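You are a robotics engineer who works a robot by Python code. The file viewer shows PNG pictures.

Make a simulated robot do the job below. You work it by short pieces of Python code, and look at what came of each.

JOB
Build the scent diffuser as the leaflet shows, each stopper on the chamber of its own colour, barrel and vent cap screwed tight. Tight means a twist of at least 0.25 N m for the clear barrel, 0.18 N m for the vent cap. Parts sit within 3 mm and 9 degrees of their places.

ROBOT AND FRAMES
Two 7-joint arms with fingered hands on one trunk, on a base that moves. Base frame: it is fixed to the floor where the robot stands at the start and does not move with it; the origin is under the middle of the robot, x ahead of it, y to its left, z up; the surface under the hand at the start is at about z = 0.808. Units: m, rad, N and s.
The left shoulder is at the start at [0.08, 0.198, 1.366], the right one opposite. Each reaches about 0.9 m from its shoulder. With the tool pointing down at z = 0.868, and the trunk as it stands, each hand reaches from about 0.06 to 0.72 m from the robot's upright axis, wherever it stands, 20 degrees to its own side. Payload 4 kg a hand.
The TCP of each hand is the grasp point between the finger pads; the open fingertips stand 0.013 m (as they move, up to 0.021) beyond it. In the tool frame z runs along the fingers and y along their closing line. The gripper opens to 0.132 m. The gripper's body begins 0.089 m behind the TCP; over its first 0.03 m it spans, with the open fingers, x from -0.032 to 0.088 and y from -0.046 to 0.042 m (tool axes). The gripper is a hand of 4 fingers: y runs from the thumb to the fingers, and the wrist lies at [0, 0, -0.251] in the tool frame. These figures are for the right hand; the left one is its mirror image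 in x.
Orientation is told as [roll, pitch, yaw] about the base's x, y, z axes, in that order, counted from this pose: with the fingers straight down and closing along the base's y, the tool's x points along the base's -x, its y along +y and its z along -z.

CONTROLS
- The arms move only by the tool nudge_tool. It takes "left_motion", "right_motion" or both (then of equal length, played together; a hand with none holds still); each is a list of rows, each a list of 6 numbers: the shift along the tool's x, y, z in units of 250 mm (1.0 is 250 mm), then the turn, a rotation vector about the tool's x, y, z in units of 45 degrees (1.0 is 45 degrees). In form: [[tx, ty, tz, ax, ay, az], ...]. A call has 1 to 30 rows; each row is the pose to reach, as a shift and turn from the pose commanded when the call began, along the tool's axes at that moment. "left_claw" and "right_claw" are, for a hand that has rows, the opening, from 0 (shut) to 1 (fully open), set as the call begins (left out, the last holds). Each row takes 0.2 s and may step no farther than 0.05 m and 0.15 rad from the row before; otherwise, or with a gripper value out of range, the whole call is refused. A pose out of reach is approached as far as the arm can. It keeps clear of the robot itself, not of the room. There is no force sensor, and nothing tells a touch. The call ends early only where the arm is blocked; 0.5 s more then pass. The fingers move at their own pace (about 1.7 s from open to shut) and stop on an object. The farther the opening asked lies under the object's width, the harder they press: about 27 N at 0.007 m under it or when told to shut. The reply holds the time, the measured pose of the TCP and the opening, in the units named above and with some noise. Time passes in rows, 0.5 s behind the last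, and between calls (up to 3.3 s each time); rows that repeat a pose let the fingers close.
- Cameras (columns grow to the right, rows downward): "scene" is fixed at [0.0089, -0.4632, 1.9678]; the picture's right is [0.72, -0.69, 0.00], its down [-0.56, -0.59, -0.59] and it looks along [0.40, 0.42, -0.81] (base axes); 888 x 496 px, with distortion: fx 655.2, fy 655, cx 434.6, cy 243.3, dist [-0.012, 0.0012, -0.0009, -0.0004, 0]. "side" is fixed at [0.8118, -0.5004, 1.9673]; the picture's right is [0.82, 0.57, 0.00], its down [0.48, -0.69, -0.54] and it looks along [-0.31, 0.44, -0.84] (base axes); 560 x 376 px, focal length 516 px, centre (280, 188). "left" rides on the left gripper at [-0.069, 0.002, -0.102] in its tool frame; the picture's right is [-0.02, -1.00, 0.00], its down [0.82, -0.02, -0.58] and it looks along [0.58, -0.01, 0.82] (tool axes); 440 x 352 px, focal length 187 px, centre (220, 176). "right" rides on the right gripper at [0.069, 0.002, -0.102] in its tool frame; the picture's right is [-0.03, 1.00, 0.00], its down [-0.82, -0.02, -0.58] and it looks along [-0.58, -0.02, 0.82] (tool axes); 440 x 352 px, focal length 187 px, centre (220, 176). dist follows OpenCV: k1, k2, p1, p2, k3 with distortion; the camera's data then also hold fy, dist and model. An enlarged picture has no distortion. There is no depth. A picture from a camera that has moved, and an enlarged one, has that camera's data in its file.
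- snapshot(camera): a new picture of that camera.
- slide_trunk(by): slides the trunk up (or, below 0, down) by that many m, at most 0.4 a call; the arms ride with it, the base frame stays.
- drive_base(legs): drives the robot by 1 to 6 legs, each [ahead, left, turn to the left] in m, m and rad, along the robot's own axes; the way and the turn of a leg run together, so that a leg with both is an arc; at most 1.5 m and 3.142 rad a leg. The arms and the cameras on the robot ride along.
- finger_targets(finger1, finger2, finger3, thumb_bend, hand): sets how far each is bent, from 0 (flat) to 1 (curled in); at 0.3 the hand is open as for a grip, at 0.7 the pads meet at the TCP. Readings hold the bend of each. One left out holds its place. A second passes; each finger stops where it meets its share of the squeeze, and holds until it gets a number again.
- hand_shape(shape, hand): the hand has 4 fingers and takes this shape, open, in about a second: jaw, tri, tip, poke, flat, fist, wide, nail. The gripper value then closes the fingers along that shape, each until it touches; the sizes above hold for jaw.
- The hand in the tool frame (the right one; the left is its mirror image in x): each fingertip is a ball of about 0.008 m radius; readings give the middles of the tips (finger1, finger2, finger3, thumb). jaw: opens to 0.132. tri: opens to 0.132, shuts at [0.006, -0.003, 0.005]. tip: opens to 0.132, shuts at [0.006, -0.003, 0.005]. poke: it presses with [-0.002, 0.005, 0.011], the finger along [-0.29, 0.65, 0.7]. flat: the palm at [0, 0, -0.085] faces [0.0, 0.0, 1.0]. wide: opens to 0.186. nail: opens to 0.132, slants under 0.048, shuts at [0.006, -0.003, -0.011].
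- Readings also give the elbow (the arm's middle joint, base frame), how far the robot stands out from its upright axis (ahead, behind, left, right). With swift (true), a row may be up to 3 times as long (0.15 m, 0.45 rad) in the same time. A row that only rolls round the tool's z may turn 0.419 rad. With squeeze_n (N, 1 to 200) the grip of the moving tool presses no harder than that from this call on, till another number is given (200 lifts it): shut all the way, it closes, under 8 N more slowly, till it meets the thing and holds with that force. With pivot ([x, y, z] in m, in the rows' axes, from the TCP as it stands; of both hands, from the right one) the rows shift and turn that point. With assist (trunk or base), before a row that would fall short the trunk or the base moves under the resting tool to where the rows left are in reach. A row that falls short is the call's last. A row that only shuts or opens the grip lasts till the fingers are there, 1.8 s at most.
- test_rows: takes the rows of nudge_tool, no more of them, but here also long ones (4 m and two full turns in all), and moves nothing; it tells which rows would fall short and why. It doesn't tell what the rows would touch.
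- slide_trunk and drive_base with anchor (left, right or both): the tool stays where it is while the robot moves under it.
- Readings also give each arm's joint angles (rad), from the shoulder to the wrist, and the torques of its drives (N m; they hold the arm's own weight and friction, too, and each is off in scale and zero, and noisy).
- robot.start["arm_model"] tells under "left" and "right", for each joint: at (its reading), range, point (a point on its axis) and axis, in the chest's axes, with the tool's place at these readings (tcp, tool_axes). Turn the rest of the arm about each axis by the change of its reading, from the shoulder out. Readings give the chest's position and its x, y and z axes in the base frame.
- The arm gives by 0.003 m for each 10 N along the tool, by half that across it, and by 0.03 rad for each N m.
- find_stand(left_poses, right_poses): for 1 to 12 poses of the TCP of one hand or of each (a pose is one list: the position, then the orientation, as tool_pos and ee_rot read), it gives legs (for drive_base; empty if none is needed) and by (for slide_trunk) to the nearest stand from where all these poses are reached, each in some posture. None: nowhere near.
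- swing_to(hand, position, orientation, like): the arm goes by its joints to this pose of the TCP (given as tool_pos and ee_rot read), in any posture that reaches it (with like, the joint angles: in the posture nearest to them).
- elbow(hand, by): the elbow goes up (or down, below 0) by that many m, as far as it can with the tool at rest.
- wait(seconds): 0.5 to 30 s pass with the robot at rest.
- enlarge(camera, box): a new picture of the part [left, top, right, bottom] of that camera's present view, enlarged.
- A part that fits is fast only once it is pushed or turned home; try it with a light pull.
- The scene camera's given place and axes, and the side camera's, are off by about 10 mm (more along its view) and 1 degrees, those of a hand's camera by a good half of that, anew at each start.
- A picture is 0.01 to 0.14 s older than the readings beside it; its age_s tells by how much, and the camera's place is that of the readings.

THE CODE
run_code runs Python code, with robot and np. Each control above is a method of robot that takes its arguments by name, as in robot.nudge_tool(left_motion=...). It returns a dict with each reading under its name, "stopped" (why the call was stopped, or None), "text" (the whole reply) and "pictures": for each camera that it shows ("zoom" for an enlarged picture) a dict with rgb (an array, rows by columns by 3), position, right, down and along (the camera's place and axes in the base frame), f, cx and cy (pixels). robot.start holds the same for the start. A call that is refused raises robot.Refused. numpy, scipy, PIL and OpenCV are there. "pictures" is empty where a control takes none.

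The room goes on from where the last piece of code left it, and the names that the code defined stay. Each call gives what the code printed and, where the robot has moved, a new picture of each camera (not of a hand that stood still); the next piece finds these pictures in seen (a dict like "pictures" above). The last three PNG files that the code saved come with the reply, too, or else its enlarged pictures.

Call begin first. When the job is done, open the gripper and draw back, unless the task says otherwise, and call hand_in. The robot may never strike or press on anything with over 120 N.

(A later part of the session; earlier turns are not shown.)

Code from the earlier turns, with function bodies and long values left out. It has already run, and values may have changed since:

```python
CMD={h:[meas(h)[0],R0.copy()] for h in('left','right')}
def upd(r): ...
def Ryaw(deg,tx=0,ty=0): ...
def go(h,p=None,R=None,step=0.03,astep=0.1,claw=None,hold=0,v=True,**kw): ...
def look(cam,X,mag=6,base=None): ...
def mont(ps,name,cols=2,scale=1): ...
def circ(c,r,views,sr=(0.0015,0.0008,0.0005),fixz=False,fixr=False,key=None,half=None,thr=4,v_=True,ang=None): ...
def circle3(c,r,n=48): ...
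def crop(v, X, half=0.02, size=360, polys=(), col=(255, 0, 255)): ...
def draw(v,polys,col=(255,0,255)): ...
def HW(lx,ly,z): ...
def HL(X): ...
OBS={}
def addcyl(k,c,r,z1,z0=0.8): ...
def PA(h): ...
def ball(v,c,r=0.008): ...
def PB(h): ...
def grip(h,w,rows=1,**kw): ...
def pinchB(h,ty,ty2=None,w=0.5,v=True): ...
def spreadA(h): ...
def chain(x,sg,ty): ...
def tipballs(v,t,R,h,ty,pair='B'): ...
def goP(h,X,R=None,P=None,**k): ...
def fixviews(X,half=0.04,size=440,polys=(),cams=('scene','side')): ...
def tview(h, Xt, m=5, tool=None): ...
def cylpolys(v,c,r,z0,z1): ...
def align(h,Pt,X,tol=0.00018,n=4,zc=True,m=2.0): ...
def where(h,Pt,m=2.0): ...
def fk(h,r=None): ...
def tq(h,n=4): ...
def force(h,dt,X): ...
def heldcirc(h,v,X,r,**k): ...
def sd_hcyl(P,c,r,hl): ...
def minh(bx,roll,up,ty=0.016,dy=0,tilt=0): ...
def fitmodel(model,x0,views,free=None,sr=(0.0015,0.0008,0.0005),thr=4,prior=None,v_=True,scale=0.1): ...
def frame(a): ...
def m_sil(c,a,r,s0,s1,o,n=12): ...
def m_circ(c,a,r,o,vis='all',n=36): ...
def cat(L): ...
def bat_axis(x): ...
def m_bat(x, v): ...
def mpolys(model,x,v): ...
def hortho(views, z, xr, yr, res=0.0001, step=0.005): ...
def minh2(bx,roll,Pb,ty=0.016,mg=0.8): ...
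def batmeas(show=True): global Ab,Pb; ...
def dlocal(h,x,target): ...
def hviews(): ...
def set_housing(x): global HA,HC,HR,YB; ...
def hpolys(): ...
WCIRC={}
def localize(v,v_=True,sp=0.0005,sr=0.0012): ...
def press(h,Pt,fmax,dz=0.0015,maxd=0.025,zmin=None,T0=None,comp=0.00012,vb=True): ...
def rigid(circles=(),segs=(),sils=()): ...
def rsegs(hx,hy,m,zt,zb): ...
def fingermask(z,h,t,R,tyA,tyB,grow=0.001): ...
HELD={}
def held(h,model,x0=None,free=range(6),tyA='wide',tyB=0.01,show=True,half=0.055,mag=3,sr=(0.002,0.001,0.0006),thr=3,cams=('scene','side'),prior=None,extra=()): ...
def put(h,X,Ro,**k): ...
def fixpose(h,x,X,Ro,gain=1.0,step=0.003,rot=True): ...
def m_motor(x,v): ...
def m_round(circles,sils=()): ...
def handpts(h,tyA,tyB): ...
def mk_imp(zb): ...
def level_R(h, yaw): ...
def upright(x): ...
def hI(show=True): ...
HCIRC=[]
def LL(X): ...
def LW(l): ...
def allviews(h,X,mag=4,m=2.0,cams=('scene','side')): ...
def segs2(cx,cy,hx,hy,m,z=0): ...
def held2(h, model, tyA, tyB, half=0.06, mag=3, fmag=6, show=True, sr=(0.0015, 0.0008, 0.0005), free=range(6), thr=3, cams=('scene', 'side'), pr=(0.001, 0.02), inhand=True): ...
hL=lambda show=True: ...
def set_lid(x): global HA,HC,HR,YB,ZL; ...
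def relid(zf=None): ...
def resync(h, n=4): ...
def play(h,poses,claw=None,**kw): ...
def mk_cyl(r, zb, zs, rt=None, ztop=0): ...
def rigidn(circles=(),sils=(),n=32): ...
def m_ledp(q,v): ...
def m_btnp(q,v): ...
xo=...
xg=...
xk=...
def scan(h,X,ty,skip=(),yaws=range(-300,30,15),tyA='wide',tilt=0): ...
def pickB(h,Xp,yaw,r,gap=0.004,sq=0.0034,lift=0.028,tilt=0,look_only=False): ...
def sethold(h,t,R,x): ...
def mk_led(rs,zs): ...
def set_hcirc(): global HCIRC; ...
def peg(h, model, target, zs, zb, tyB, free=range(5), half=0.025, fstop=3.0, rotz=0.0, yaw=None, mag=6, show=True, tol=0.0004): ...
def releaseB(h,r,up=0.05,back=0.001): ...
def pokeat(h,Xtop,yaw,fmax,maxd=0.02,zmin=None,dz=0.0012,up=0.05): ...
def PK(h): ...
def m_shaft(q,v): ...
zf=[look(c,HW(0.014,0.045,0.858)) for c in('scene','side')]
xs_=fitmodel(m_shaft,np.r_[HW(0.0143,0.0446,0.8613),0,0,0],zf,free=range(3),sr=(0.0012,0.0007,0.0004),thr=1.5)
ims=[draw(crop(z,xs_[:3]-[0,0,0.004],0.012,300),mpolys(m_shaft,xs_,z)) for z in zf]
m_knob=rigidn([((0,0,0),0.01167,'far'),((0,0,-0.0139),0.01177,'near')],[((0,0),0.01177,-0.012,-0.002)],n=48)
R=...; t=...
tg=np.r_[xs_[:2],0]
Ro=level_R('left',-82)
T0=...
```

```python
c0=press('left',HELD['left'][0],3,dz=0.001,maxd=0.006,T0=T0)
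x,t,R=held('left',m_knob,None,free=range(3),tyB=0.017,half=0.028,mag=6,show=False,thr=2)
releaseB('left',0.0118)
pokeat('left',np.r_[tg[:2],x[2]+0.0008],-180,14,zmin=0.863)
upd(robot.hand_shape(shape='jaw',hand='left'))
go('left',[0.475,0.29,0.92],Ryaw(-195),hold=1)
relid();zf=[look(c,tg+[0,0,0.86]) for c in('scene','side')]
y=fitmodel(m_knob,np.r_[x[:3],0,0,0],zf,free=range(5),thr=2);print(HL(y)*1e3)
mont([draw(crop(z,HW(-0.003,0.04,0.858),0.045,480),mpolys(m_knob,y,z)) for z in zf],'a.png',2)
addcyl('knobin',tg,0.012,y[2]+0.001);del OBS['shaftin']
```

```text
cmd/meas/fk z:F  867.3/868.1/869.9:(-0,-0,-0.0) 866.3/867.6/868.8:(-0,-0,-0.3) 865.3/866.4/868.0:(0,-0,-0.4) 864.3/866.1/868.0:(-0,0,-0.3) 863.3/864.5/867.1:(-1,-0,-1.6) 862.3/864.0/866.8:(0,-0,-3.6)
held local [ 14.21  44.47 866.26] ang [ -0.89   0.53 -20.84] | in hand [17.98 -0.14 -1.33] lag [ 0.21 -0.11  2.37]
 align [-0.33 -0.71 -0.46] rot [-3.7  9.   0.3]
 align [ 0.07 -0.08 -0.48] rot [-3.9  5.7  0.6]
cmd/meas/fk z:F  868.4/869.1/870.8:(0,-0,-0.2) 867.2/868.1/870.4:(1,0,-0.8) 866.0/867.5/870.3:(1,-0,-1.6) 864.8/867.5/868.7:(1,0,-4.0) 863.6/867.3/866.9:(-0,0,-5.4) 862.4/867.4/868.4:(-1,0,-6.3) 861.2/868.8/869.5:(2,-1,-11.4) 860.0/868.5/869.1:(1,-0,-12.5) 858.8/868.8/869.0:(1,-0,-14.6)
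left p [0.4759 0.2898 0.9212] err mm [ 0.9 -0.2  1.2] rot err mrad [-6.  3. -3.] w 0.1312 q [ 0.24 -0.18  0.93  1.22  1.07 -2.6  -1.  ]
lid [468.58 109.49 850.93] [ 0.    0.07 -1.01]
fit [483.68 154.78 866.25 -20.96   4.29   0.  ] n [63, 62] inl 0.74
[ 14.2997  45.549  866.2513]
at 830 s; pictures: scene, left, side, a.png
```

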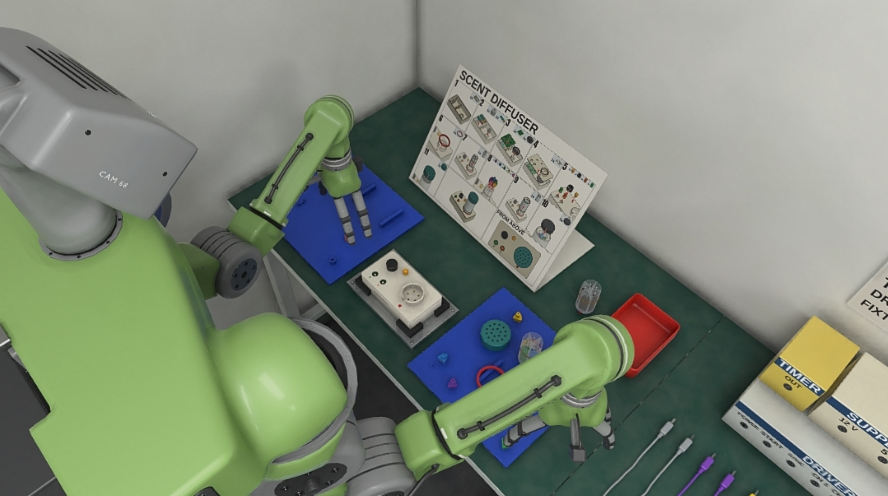

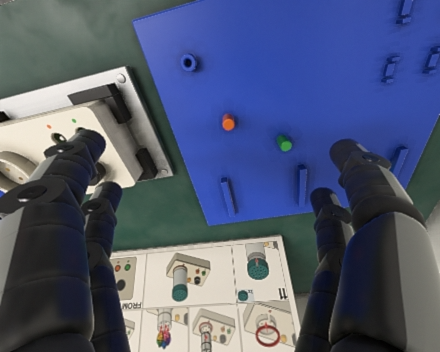

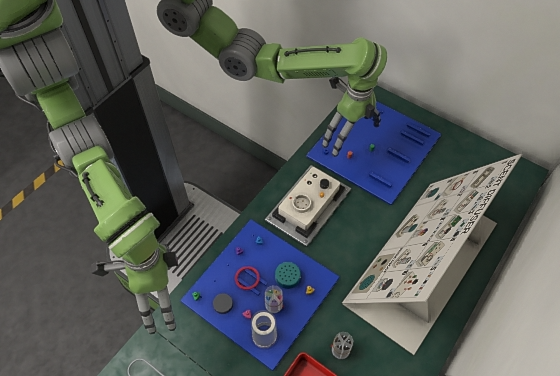

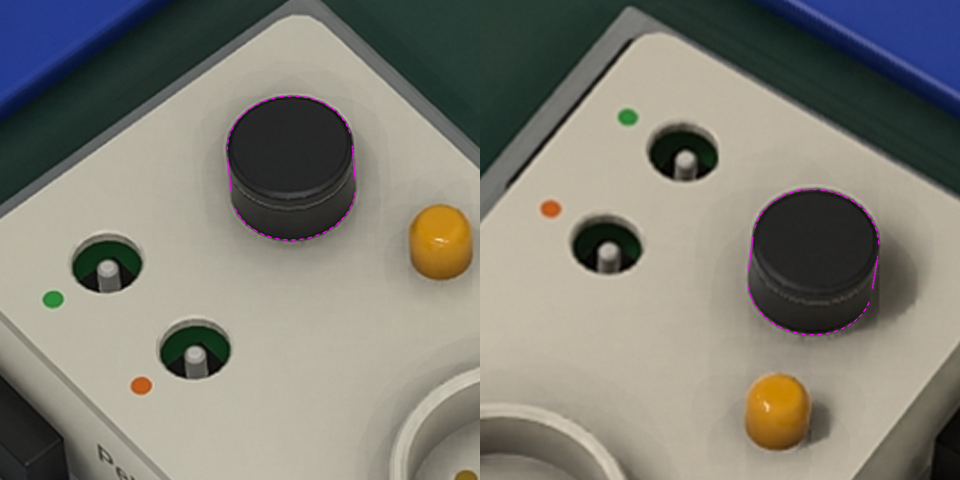

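```python
def m_stem(q,v): return rigidn([((0,0,0),0.00195,'far')],[((0,0),0.002,-0.002,-0.0005)],n=24)(q[:6],v)
zf=[look(c,HW(-0.022,0.044,0.848)) for c in('scene','side')]
st_={k:fitmodel(m_stem,np.r_[HW(-0.0217,ly,0.8473),0,0,0],zf,free=range(3),sr=(0.001,0.0006,0.0004),thr=3) for k,ly in(('o',0.0307),('g',0.0567))};print({k:HL(v)*1e3 for k,v in st_.items()})
sk=['lidin','matL']
scan('left',HW(-0.022,0.031,ZL+0.0095),0.0165,sk,range(-220,-110,10))
del WCIRC['ob'];del OBS['ob']
grip('left',0.022);spreadA('left')
v,t,R=pickB('left',np.r_[xo[:2],0.8238],-130,0.006)
sethold('left',t,R,xo)
m_btn=rigidn([((0,0,0),0.0059,'far'),((0,0,-0.01785),0.006,'near')],[((0,0),0.006,-0.016,-0.002)],n=40)
x,t,R=held('left',m_btn,None,free=range(5),tyB=0.0115,half=0.025,mag=6,sr=(0.002,0.001,0.0005),thr=2,prior=[0.002]*3+[0.02]*3)
```

```text
fit [447.4  141.39 847.32   0.     0.     0.  ] n [31, 32] inl 0.87
fit [447.87 167.25 847.54   0.     0.     0.  ] n [31, 30] inl 0.69
{'o': array([-21.7414,  31.5161, 847.324 ]), 'g': array([-21.729 ,  57.386 , 847.5441])}
-220:1knob -210:6knob -200:10knob -190:14knob -180:12coll -170:10coll -160:9coll -150:11coll -140:12coll -130:13ledi -120:9knob
tips [[-18.3, 16.3, 4.6], [17.9, 16.9, 4.8], [17.7, -17.2, 4.9], [-17.1, -18.9, 5.6]] w 0.0222
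 align [-0.18 -0.26 -0.35] rot [-4.   6.6 -3. ]
 align [-0.35 -0.08 -1.51] rot [-3.8  6.7 -1.5]
 align [ 0.27  0.29 -0.15] rot [-3.7  5.2 -3.1]
 align [ 0.09 -0.49 -0.31] rot [-1.2  5.7 -3.1]
tips [[-17.7, 103.9, -13.8], [17.6, 10.8, 4.4], [17.1, -12.2, 4.2], [-18.2, -98.7, -10.8]] [0.0, 0.68, 0.67, 0.29]
held local [  4.99 190.   855.31] ang [0.66 0.24 1.05] | in hand [16.77 -0.51  1.68] lag [0.32 0.35 0.78]
at 847 s; pictures: scene, left, side, a.png
```

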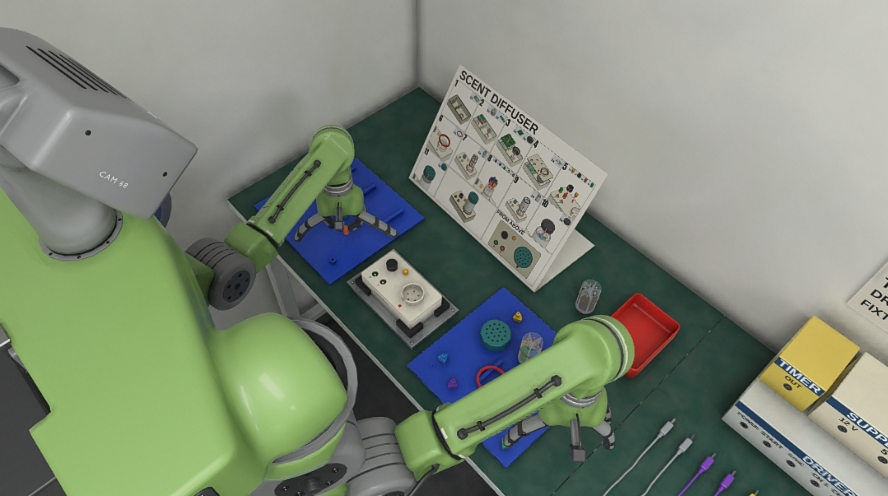

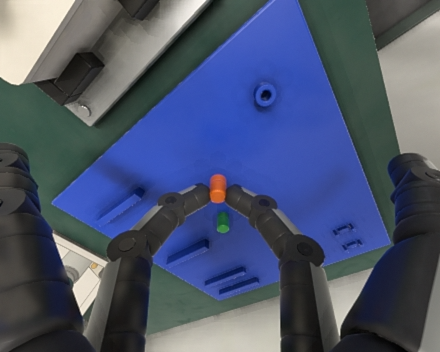

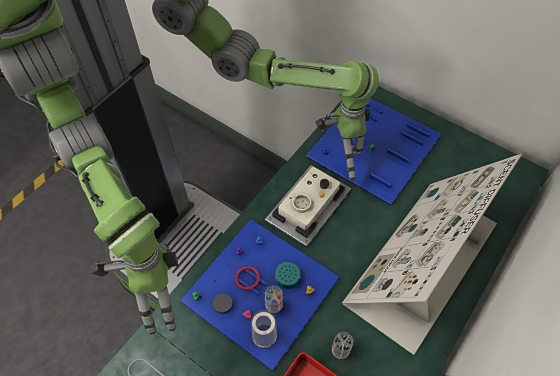

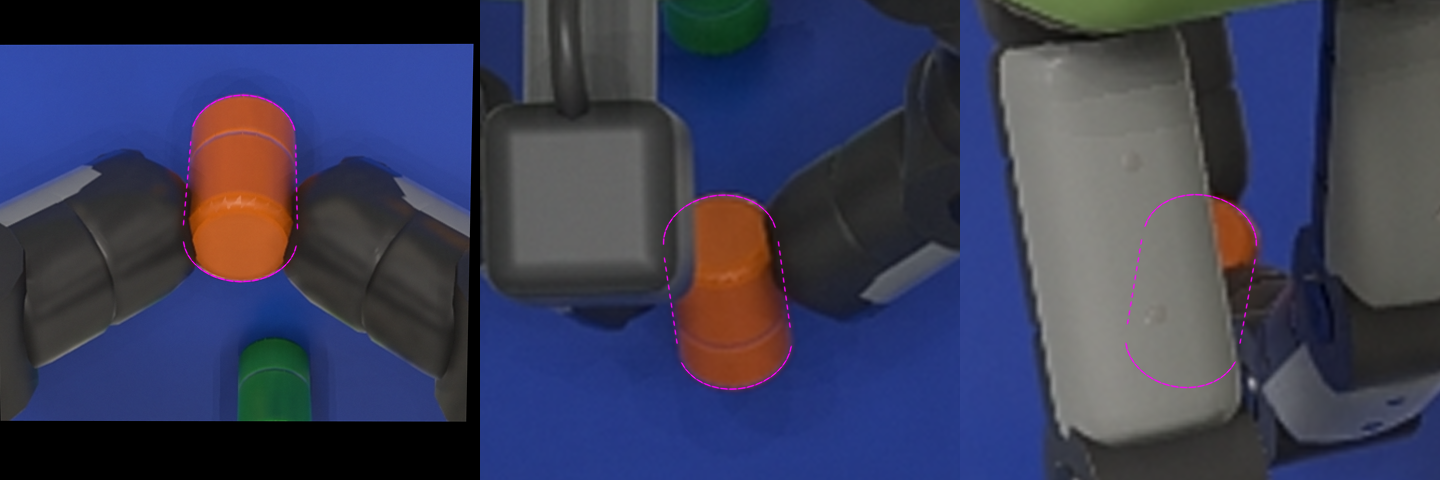

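```python
import inspect
h='left'
go(h,CMD[h][0]+[0,0,0.05],step=0.01,v=False)
tg=np.r_[st_['o'][:2],0]
print(scan(h,np.r_[tg[:2],0.8605],0.0115,skip=(),yaws=range(-100,-260,-10)))
put(h,np.r_[tg[:2],0.905],level_R(h,-160),step=0.02,hold=2)
x,t,R=held(h,m_btn,None,free=range(5),tyB=0.0115,half=0.035,mag=6,sr=(0.0015,0.0008,0.0005),thr=2,prior=[0.001]*3+[0.015]*3)
print(x, tg)
```

```text
-100:1lidi -110:1lidi -120:1lidi -130:1lidi -140:1lidi -150:1lidi -160:1lidi -170:1lidi -180:1lidi -190:1lidi -200:1lidi -210:1lidi -220:1lidi -230:-1knob -240:-3knob -250:-4knob
None
left p [0.4326 0.1372 0.9082] err mm [0.8 2.  1.3] rot err mrad [-1.  2.  2.] w 0.1877 q [-0.16 -0.46  1.13  1.24  0.99 -2.48 -0.08]
held local [-21.54  32.59 906.13] ang [  0.07  -0.13 -28.77] | in hand [16.86 -0.49  1.86] lag [0.14 1.06 1.35]
[ 0.4476  0.1425  0.9061  0.0006 -0.0025 -0.5198] [0.4474 0.1414 0.    ]
at 851 s; pictures: scene, left, side, a.png
```

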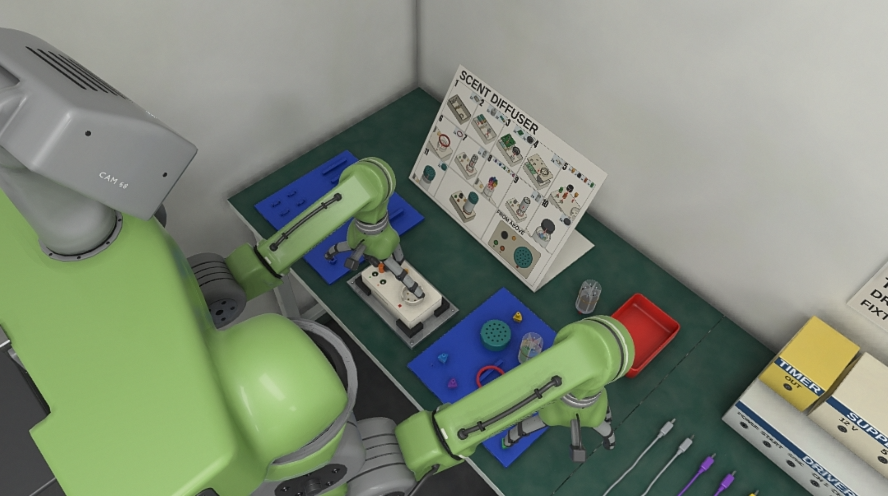

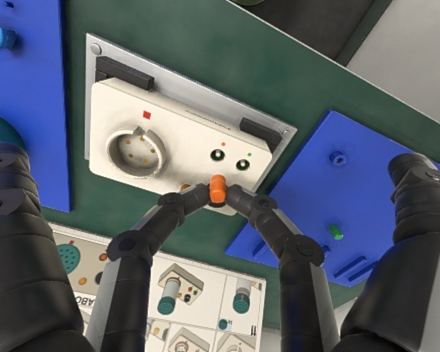

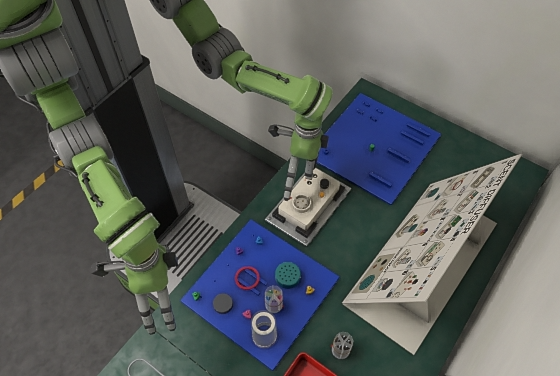

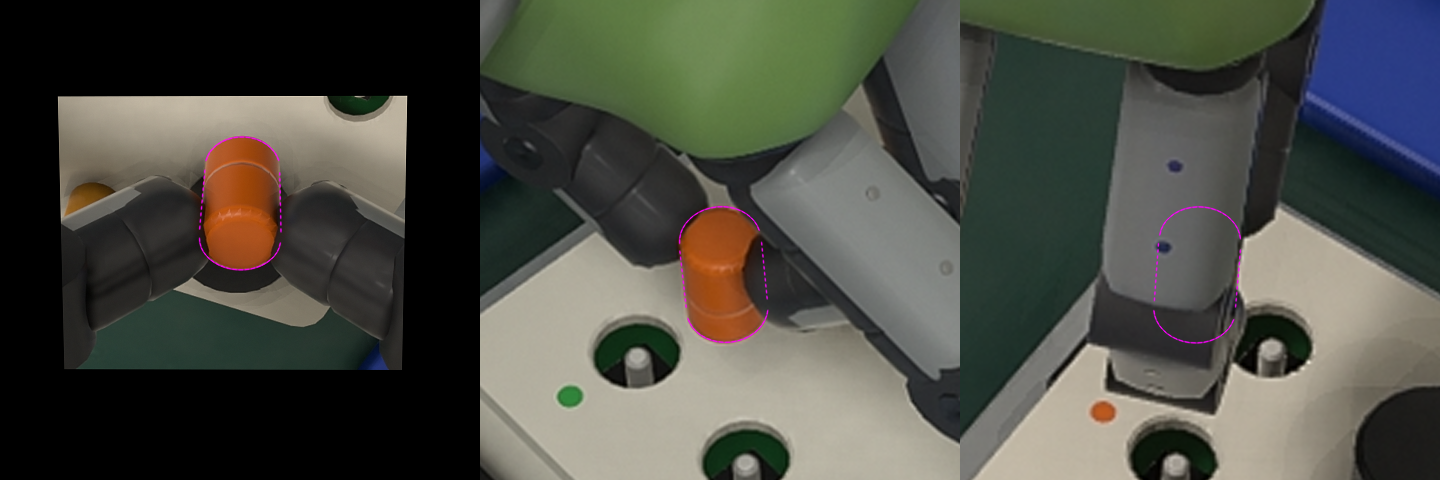

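```python
x,T0=peg(h,m_btn,tg,[0.885,0.876,0.873,0.8715],-0.0185,0.0115,free=range(5),half=0.025,rotz=0.874)
```

```text
held local [-21.61  32.6  906.19] ang [  0.1   -0.28 -28.76] | in hand [16.79 -0.51  1.81] lag [0.14 1.06 1.36]
held local [-21.44  31.64 883.4 ] ang [  0.03   0.72 -28.68] | in hand [17.39 -0.38  2.43] lag [-0.12  0.8   0.38]
   z 885.0 end off [0.1  0.24] F [0. 0. 0.]
held local [-22.63  30.59 877.6 ] ang [ -0.52  -0.26 -29.22] | in hand [16.85 -0.36  1.87] lag [-0.61  0.18  1.44]
   z 876.0 end off [-0.92 -1.1 ] F [ 0.4 -0.  -0.3]
held local [-21.8   31.56 873.1 ] ang [ -1.23  -0.19 -29.22] | in hand [16.82 -0.48  1.71] lag [-0.39  0.21  1.39]
   z 873.0 end off [-0.21 -0.33] F [ 0.4  0.1 -0.4]
held local [-21.61  32.24 871.5 ] ang [ -1.03  -0.31 -29.18] | in hand [16.75 -0.48  1.67] lag [-0.27  0.64  1.36]
   z 871.5 end off [0.07 0.39] F [-0.5 -0.   0.4]
at 859 s; pictures: scene, left, side, a.png
```

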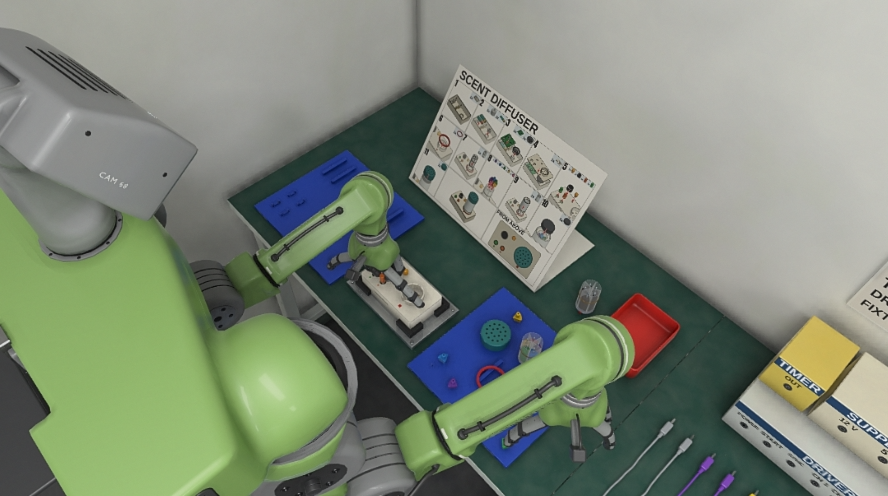

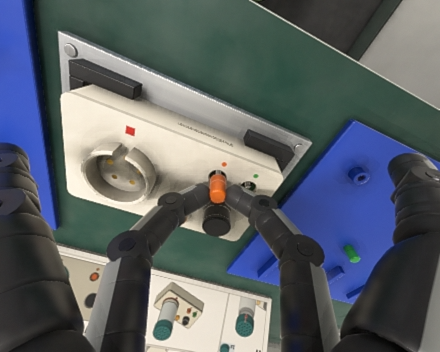

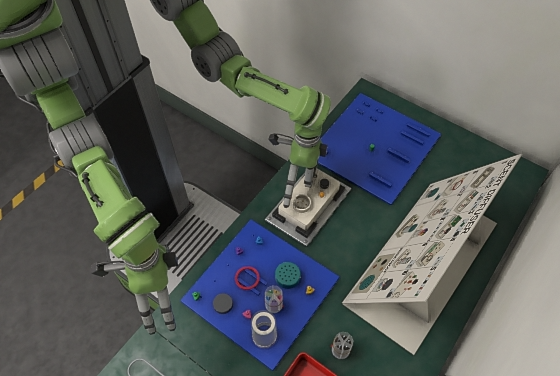

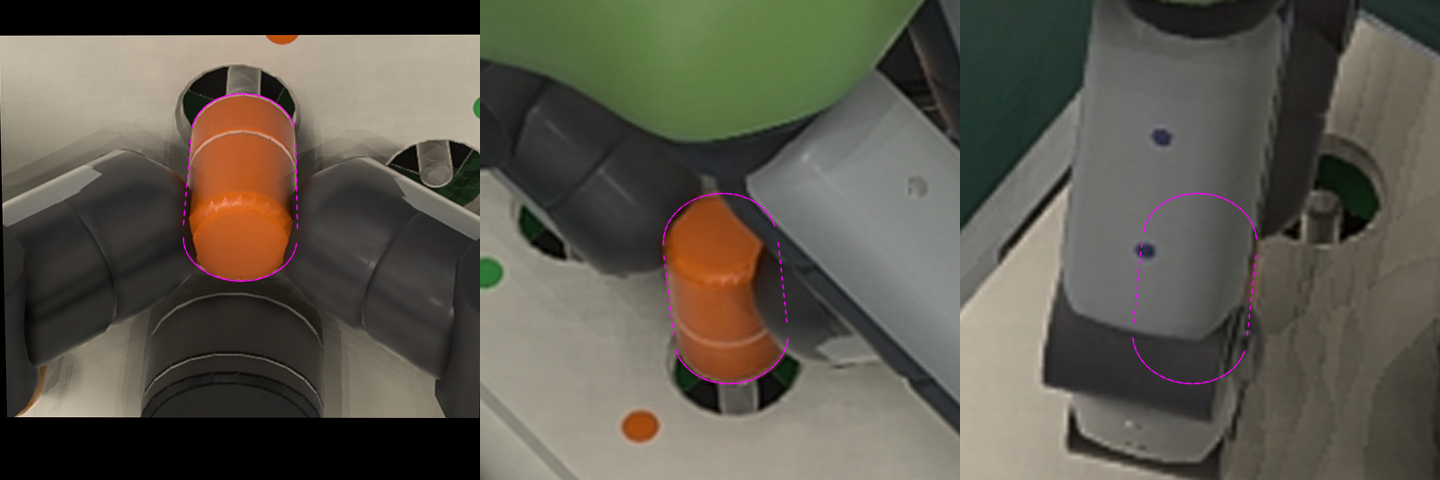

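```python
x,T0=peg(h,m_btn,tg,[0.869,0.867,0.8655,0.864],-0.0185,0.0115,free=range(3),half=0.025,rotz=0.9)
```

```text
held local [-21.4   32.16 871.49] ang [ -1.02  -0.38 -29.2 ] | in hand [16.9  -0.48  1.84] lag [-0.21  0.53  1.5 ]
held local [-21.53  31.66 868.56] ang [ -1.02  -0.26 -29.17] | in hand [16.81 -0.48  1.8 ] lag [-0.03  0.27  1.04]
   z 869.0 end off [ 0.12 -0.18] F [0. 0. 0.]
held local [-22.77  30.72 868.06] ang [ -1.08  -0.37 -29.22] | in hand [15.88 -0.32  0.9 ] lag [-0.38 -0.33  1.18]
   z 867.0 end off [-1.12 -1.14] F [-0.1  0.1 -0.1]
held local [-21.72  31.58 866.14] ang [ -1.04  -0.38 -29.23] | in hand [15.72 -0.12  0.89] lag [-0.07 -0.1   1.8 ]
   z 865.5 end off [-0.04 -0.29] F [ 0.5  0.5 -0.2]
held local [-22.58  31.79 864.16] ang [ -1.06  -0.38 -29.23] | in hand [15.56 -0.43  0.6 ] lag [-0.7  -0.34  1.67]
   z 864.0 end off [-0.9  -0.07] F [ 0.3  0.7 -0.5]
at 864 s; pictures: scene, left, side, a.png
```

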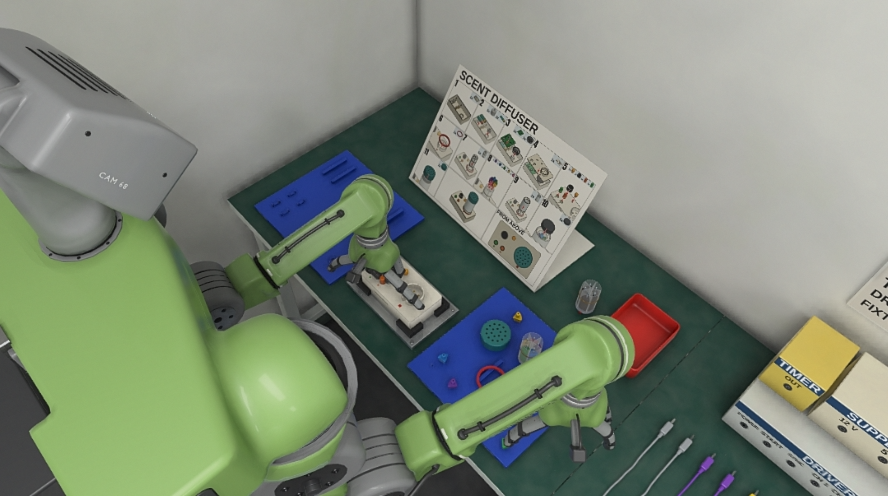

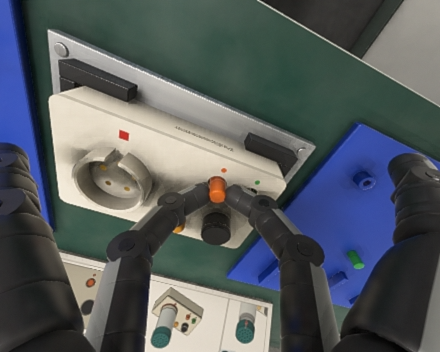

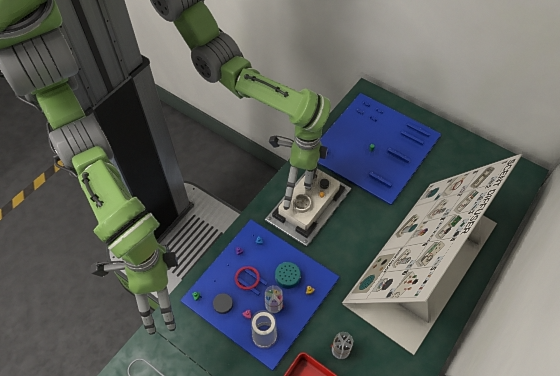

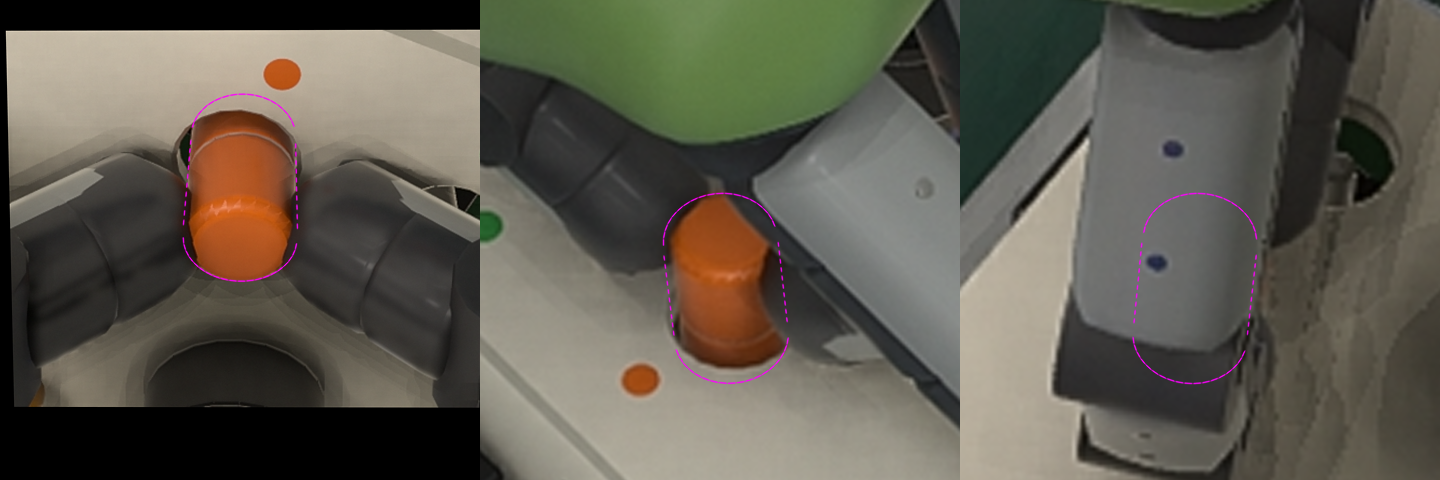

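```python
releaseB(h,0.006,up=0.04,back=0.0)
v,(t,R),zz=allviews(h,np.r_[tg[:2],0.858],6)
print([z.get('name') for z in zz] if isinstance(zz[0],dict) else '')
def m_btntop(x): return m_btn(x)
xo=np.r_[tg[:2],0.861,0,0,0]
mont([draw(crop(z,np.r_[tg[:2],0.856],0.025,480),[circ(np.r_[tg[:2],0.861],0.0058)]) for z in zz],'a.png',3)
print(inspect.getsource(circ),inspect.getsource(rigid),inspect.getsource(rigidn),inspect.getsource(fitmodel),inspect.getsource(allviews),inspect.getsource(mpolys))
```

```text
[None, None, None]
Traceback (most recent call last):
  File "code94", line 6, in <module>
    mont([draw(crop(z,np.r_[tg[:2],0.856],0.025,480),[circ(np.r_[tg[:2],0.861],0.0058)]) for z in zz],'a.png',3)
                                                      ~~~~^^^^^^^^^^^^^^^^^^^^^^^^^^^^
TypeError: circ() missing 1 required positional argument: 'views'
at 868 s; pictures: scene, left, side, 3059_zoom.png, 3060_zoom.png, 3061_zoom.png
```

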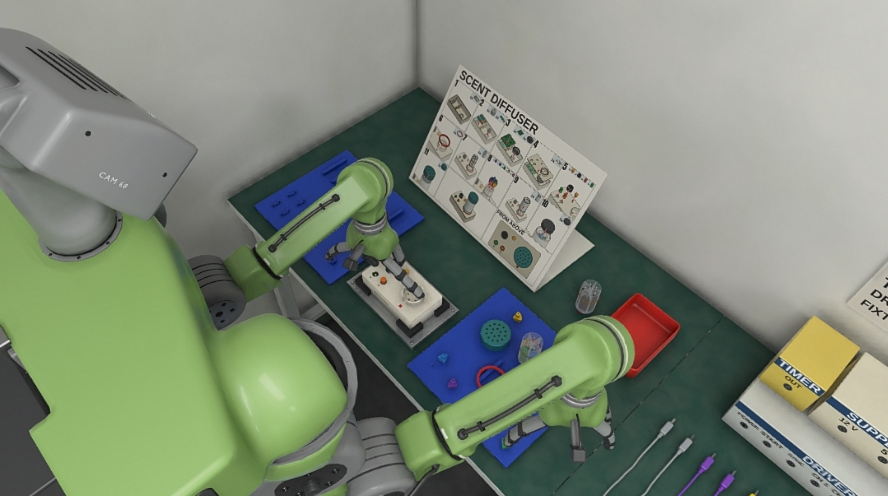

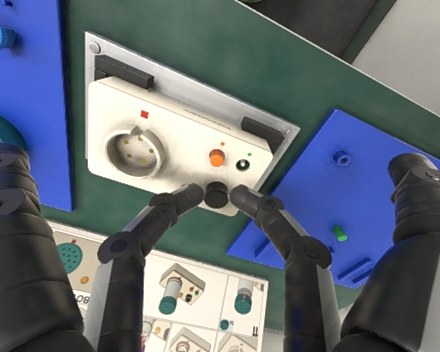

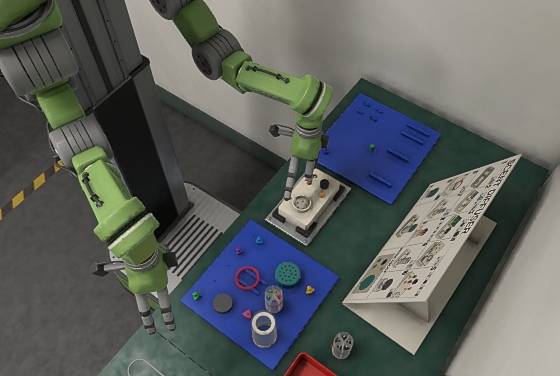

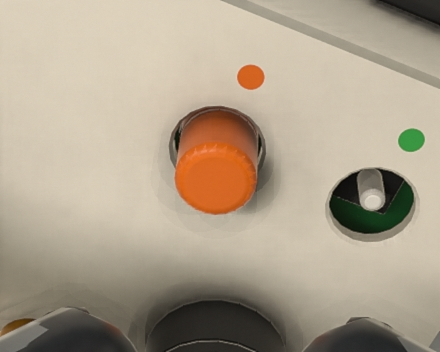

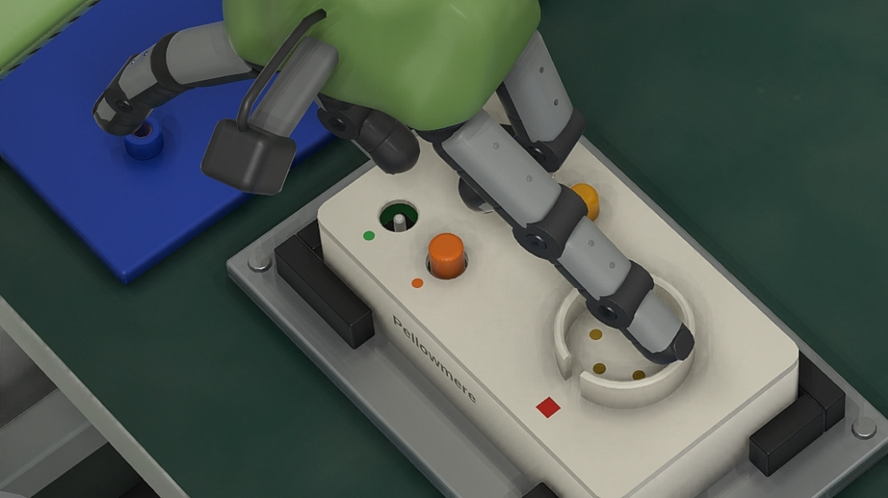

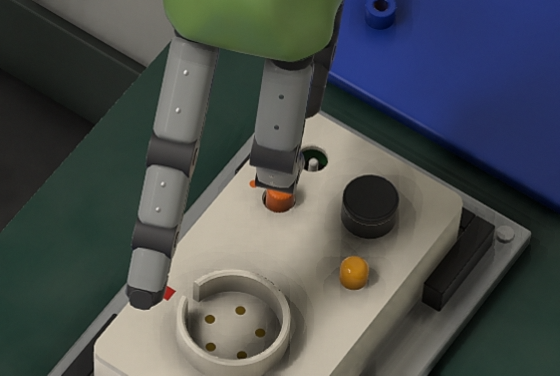

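```python
print(inspect.getclosurevars(m_btn).nonlocals)
```

```text
{'circles': [((0, 0, 0), 0.0059, 'far'), ((0, 0, -0.01785), 0.006, 'near')], 'n': 40, 'sils': [((0, 0), 0.006, -0.016, -0.002)]}
at 868 s; pictures: none, as the robot has not moved
```

```python
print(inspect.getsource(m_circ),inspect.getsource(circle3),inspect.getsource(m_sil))
m_btop=rigid([((0,0,0),0.0059,'far')],[],[((0,0),0.006,-0.007,-0.002)]) if False else rigidn([((0,0,0),0.0059,'far')],[((0,0),0.006,-0.007,-0.002)],40)
for z in zz: fingermask(z,h,t,R,'wide',0.0162)
xo=fitmodel(m_btop,np.r_[tg[:2],0.861,0,0,0],zz,free=range(3),sr=(0.002,0.001,0.0005),thr=2)
mont([draw(crop(z,np.r_[tg[:2],0.856],0.025,480),mpolys(m_btop,xo,z)) for z in zz],'a.png',3)
print(np.round(HL(xo)*1e3,2))
```

```text
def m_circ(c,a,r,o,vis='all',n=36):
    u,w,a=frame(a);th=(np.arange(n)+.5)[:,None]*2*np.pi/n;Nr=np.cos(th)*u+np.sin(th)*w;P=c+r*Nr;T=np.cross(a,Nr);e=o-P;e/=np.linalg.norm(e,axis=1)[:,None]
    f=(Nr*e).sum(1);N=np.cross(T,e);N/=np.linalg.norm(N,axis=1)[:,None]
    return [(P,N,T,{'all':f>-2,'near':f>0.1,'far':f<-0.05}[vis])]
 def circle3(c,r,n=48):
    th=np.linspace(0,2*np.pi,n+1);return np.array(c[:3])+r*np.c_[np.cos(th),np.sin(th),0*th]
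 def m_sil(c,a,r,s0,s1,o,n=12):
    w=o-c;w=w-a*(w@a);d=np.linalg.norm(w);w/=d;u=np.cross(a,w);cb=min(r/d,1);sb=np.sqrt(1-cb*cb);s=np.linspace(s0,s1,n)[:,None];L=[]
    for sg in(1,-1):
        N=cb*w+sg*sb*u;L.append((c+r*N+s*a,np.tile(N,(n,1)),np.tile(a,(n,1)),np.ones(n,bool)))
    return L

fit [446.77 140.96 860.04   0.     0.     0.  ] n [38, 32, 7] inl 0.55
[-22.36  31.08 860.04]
at 868 s; pictures: a.png
```

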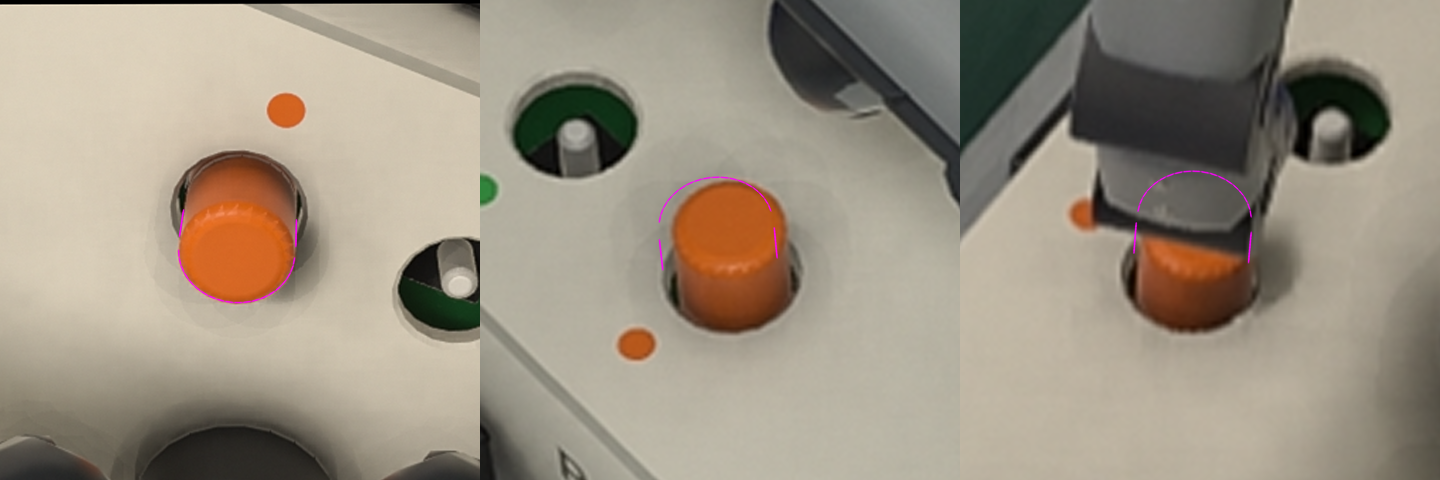

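```python
pokeat(h,np.r_[0.4472,0.1410,0.860],-160,11,maxd=0.012,zmin=0.8535,up=0.07)
go(h,CMD[h][0]+[0.03,0.12,0.0],v=False)
x=relid();print(np.round(x*1e3,2))
zf=[look(c,np.r_[tg[:2],0.856],6) for c in('scene','side')]
xo=fitmodel(m_btop,np.r_[tg[:2],0.860,0,0,0],zf,free=range(3),sr=(0.002,0.001,0.0005),thr=2)
mont([draw(crop(z,np.r_[tg[:2],0.856],0.035,600),mpolys(m_btop,xo,z)) for z in zf],'a.png',2)
print(np.round(HL(xo)*1e3,2))
```

```text
align [ 0.29 -1.57 -0.95] rot [-3.2  2.5 -8.9]
 align [ 0.46 -0.1  -0.28] rot [-2.1  1.3 -7.9]
cmd/meas/fk z:F  860.9/862.0/863.5:(1,0,-0.6) 859.7/860.9/862.5:(-0,-0,-0.6) 858.5/861.1/863.1:(-0,0,-3.4) 857.3/860.5/862.9:(1,-0,-5.5) 856.1/860.3/862.0:(1,-1,-6.8) 854.9/860.7/861.1:(3,-1,-9.5) 853.7/860.9/861.4:(2,-2,-12.1)
lid [469.22 108.54 850.92] [-0.09 -0.01 -0.97]
[469.22 108.54 850.92  -1.58  -0.2  -17.  ]
fit [447.52 140.62 859.19   0.     0.     0.  ] n [36, 37] inl 0.58
[-22.24  31.71 859.19]
at 889 s; pictures: scene, left, side, a.png
```

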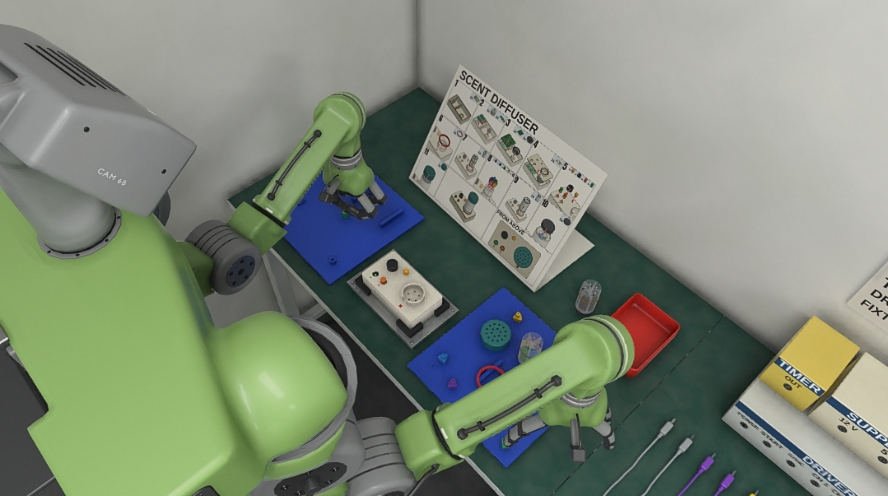

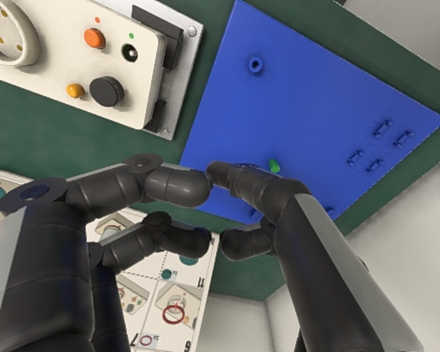

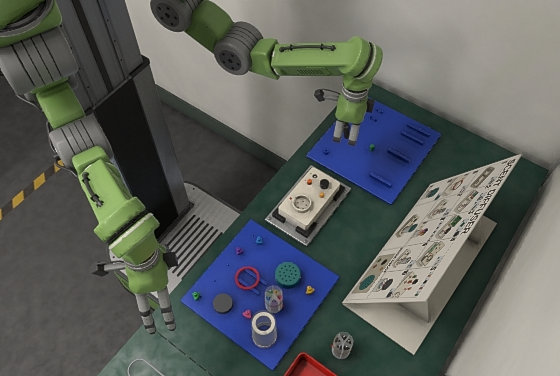

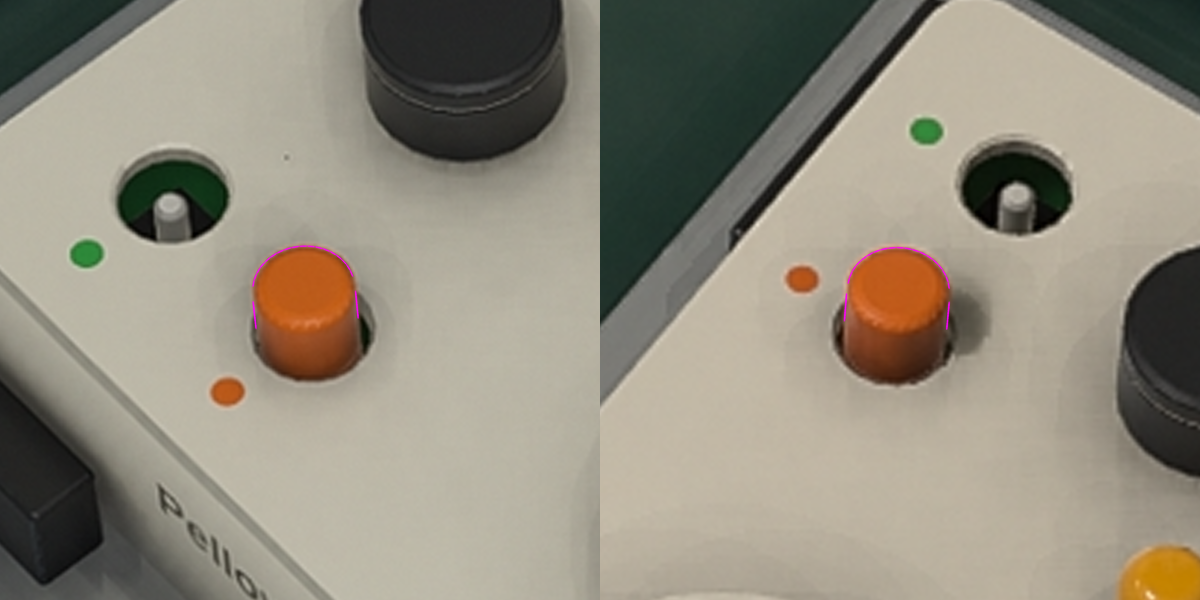

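```python
set_hcirc() if False else None
print(HCIRC, WCIRC, list(OBS))
addcyl('obin',HW(-0.0222,0.0317,0)[:2],0.006,0.8605)
WCIRC.pop('gb',None);OBS.pop('gb',None)
print(scan(h,np.r_[xg[:2],0.8238],0.018,skip=(),yaws=range(-20,-270,-10)))
print(scan(h,HW(-0.0217,0.0574,0.8605),0.0115,skip=(),yaws=range(-20,-270,-10)))
print(scan(h,HW(-0.0217,0.0574,0.8605),0.0165,skip=(),yaws=range(-20,-270,-10)))
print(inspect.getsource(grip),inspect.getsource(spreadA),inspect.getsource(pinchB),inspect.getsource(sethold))
```

```text
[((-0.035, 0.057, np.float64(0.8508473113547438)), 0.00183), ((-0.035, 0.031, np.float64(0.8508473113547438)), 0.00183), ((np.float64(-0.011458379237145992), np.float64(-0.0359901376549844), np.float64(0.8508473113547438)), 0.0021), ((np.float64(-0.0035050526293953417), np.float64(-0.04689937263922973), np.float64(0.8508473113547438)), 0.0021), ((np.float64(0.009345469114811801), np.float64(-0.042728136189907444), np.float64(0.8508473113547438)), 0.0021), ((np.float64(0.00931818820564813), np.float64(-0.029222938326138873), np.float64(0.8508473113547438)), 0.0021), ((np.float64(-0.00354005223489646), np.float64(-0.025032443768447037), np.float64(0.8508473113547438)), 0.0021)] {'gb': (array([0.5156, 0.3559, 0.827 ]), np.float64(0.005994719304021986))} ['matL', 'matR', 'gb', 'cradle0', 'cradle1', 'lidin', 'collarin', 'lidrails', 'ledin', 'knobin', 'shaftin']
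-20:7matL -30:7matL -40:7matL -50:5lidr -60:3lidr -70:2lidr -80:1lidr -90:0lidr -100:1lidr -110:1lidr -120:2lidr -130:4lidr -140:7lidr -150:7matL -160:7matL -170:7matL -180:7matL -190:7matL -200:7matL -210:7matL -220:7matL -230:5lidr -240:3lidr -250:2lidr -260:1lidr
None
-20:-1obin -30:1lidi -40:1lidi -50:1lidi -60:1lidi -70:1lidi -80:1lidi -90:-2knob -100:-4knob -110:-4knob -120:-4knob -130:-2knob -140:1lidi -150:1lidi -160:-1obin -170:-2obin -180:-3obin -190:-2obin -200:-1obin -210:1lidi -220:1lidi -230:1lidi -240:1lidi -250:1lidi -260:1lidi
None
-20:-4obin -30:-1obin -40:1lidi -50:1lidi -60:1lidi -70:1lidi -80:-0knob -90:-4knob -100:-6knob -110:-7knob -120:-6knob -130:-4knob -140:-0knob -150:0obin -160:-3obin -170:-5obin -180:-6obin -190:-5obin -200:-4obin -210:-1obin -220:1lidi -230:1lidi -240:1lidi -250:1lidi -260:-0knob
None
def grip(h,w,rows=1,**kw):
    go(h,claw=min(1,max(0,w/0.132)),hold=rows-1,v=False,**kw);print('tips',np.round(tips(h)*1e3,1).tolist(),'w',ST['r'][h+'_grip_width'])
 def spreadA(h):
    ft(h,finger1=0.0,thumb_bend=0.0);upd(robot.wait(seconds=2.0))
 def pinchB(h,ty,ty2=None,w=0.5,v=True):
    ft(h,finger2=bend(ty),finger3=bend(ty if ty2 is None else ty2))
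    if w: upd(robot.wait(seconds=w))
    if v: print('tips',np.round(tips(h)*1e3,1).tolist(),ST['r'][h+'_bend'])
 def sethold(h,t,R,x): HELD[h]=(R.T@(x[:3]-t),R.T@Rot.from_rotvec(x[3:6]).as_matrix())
at 889 s; pictures: none, as the robot has not moved
```

```python
go(h,np.r_[0.50,0.335,0.92],Ryaw(-220),v=False)
upd(robot.hand_shape(shape='jaw',hand=h));grip(h,0.02,rows=4);spreadA(h)
v,t,R=pickB(h,np.r_[xg[:2],0.8238],-220,0.006)
sethold(h,t,R,np.r_[xg[:3],0,0,0])
x,t,R=held(h,m_btn,None,free=range(5),tyB=0.0115,half=0.03,mag=6,sr=(0.0015,0.0008,0.0005),thr=2,prior=[0.001]*3+[0.015]*3)
print(x)
```

```text
tips [[-18.3, 18.6, 4.2], [17.8, 17.2, 5.2], [17.4, -18.0, 5.1], [-18.1, -18.2, 5.3]] w 0.0198
 align [-0.71  0.87 -0.21] rot [-0.   2.2 -3.9]
 align [ 0.12 -0.12  0.7 ] rot [-0.4  2.8 -5.1]
 align [ 0.14 -0.6  -1.12] rot [ 0.1  3.1 -5.2]
 align [-0.08  0.17 -0.1 ] rot [ 0.4  3.  -4.9]
tips [[-18.2, 102.9, -11.7], [18.1, 11.7, 5.1], [18.0, -12.8, 5.2], [-19.1, -98.7, -10.9]] [0.0, 0.68, 0.68, 0.28]
held local [ 41.47 247.95 854.78] ang [ 0.51 -0.84  0.97] | in hand [17.78  0.28  2.08] lag [ 0.16 -0.24  0.27]
[ 0.5149  0.3557  0.8548  0.0089 -0.0147 -0.0001]
at 908 s; pictures: scene, left, side, a.png
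```

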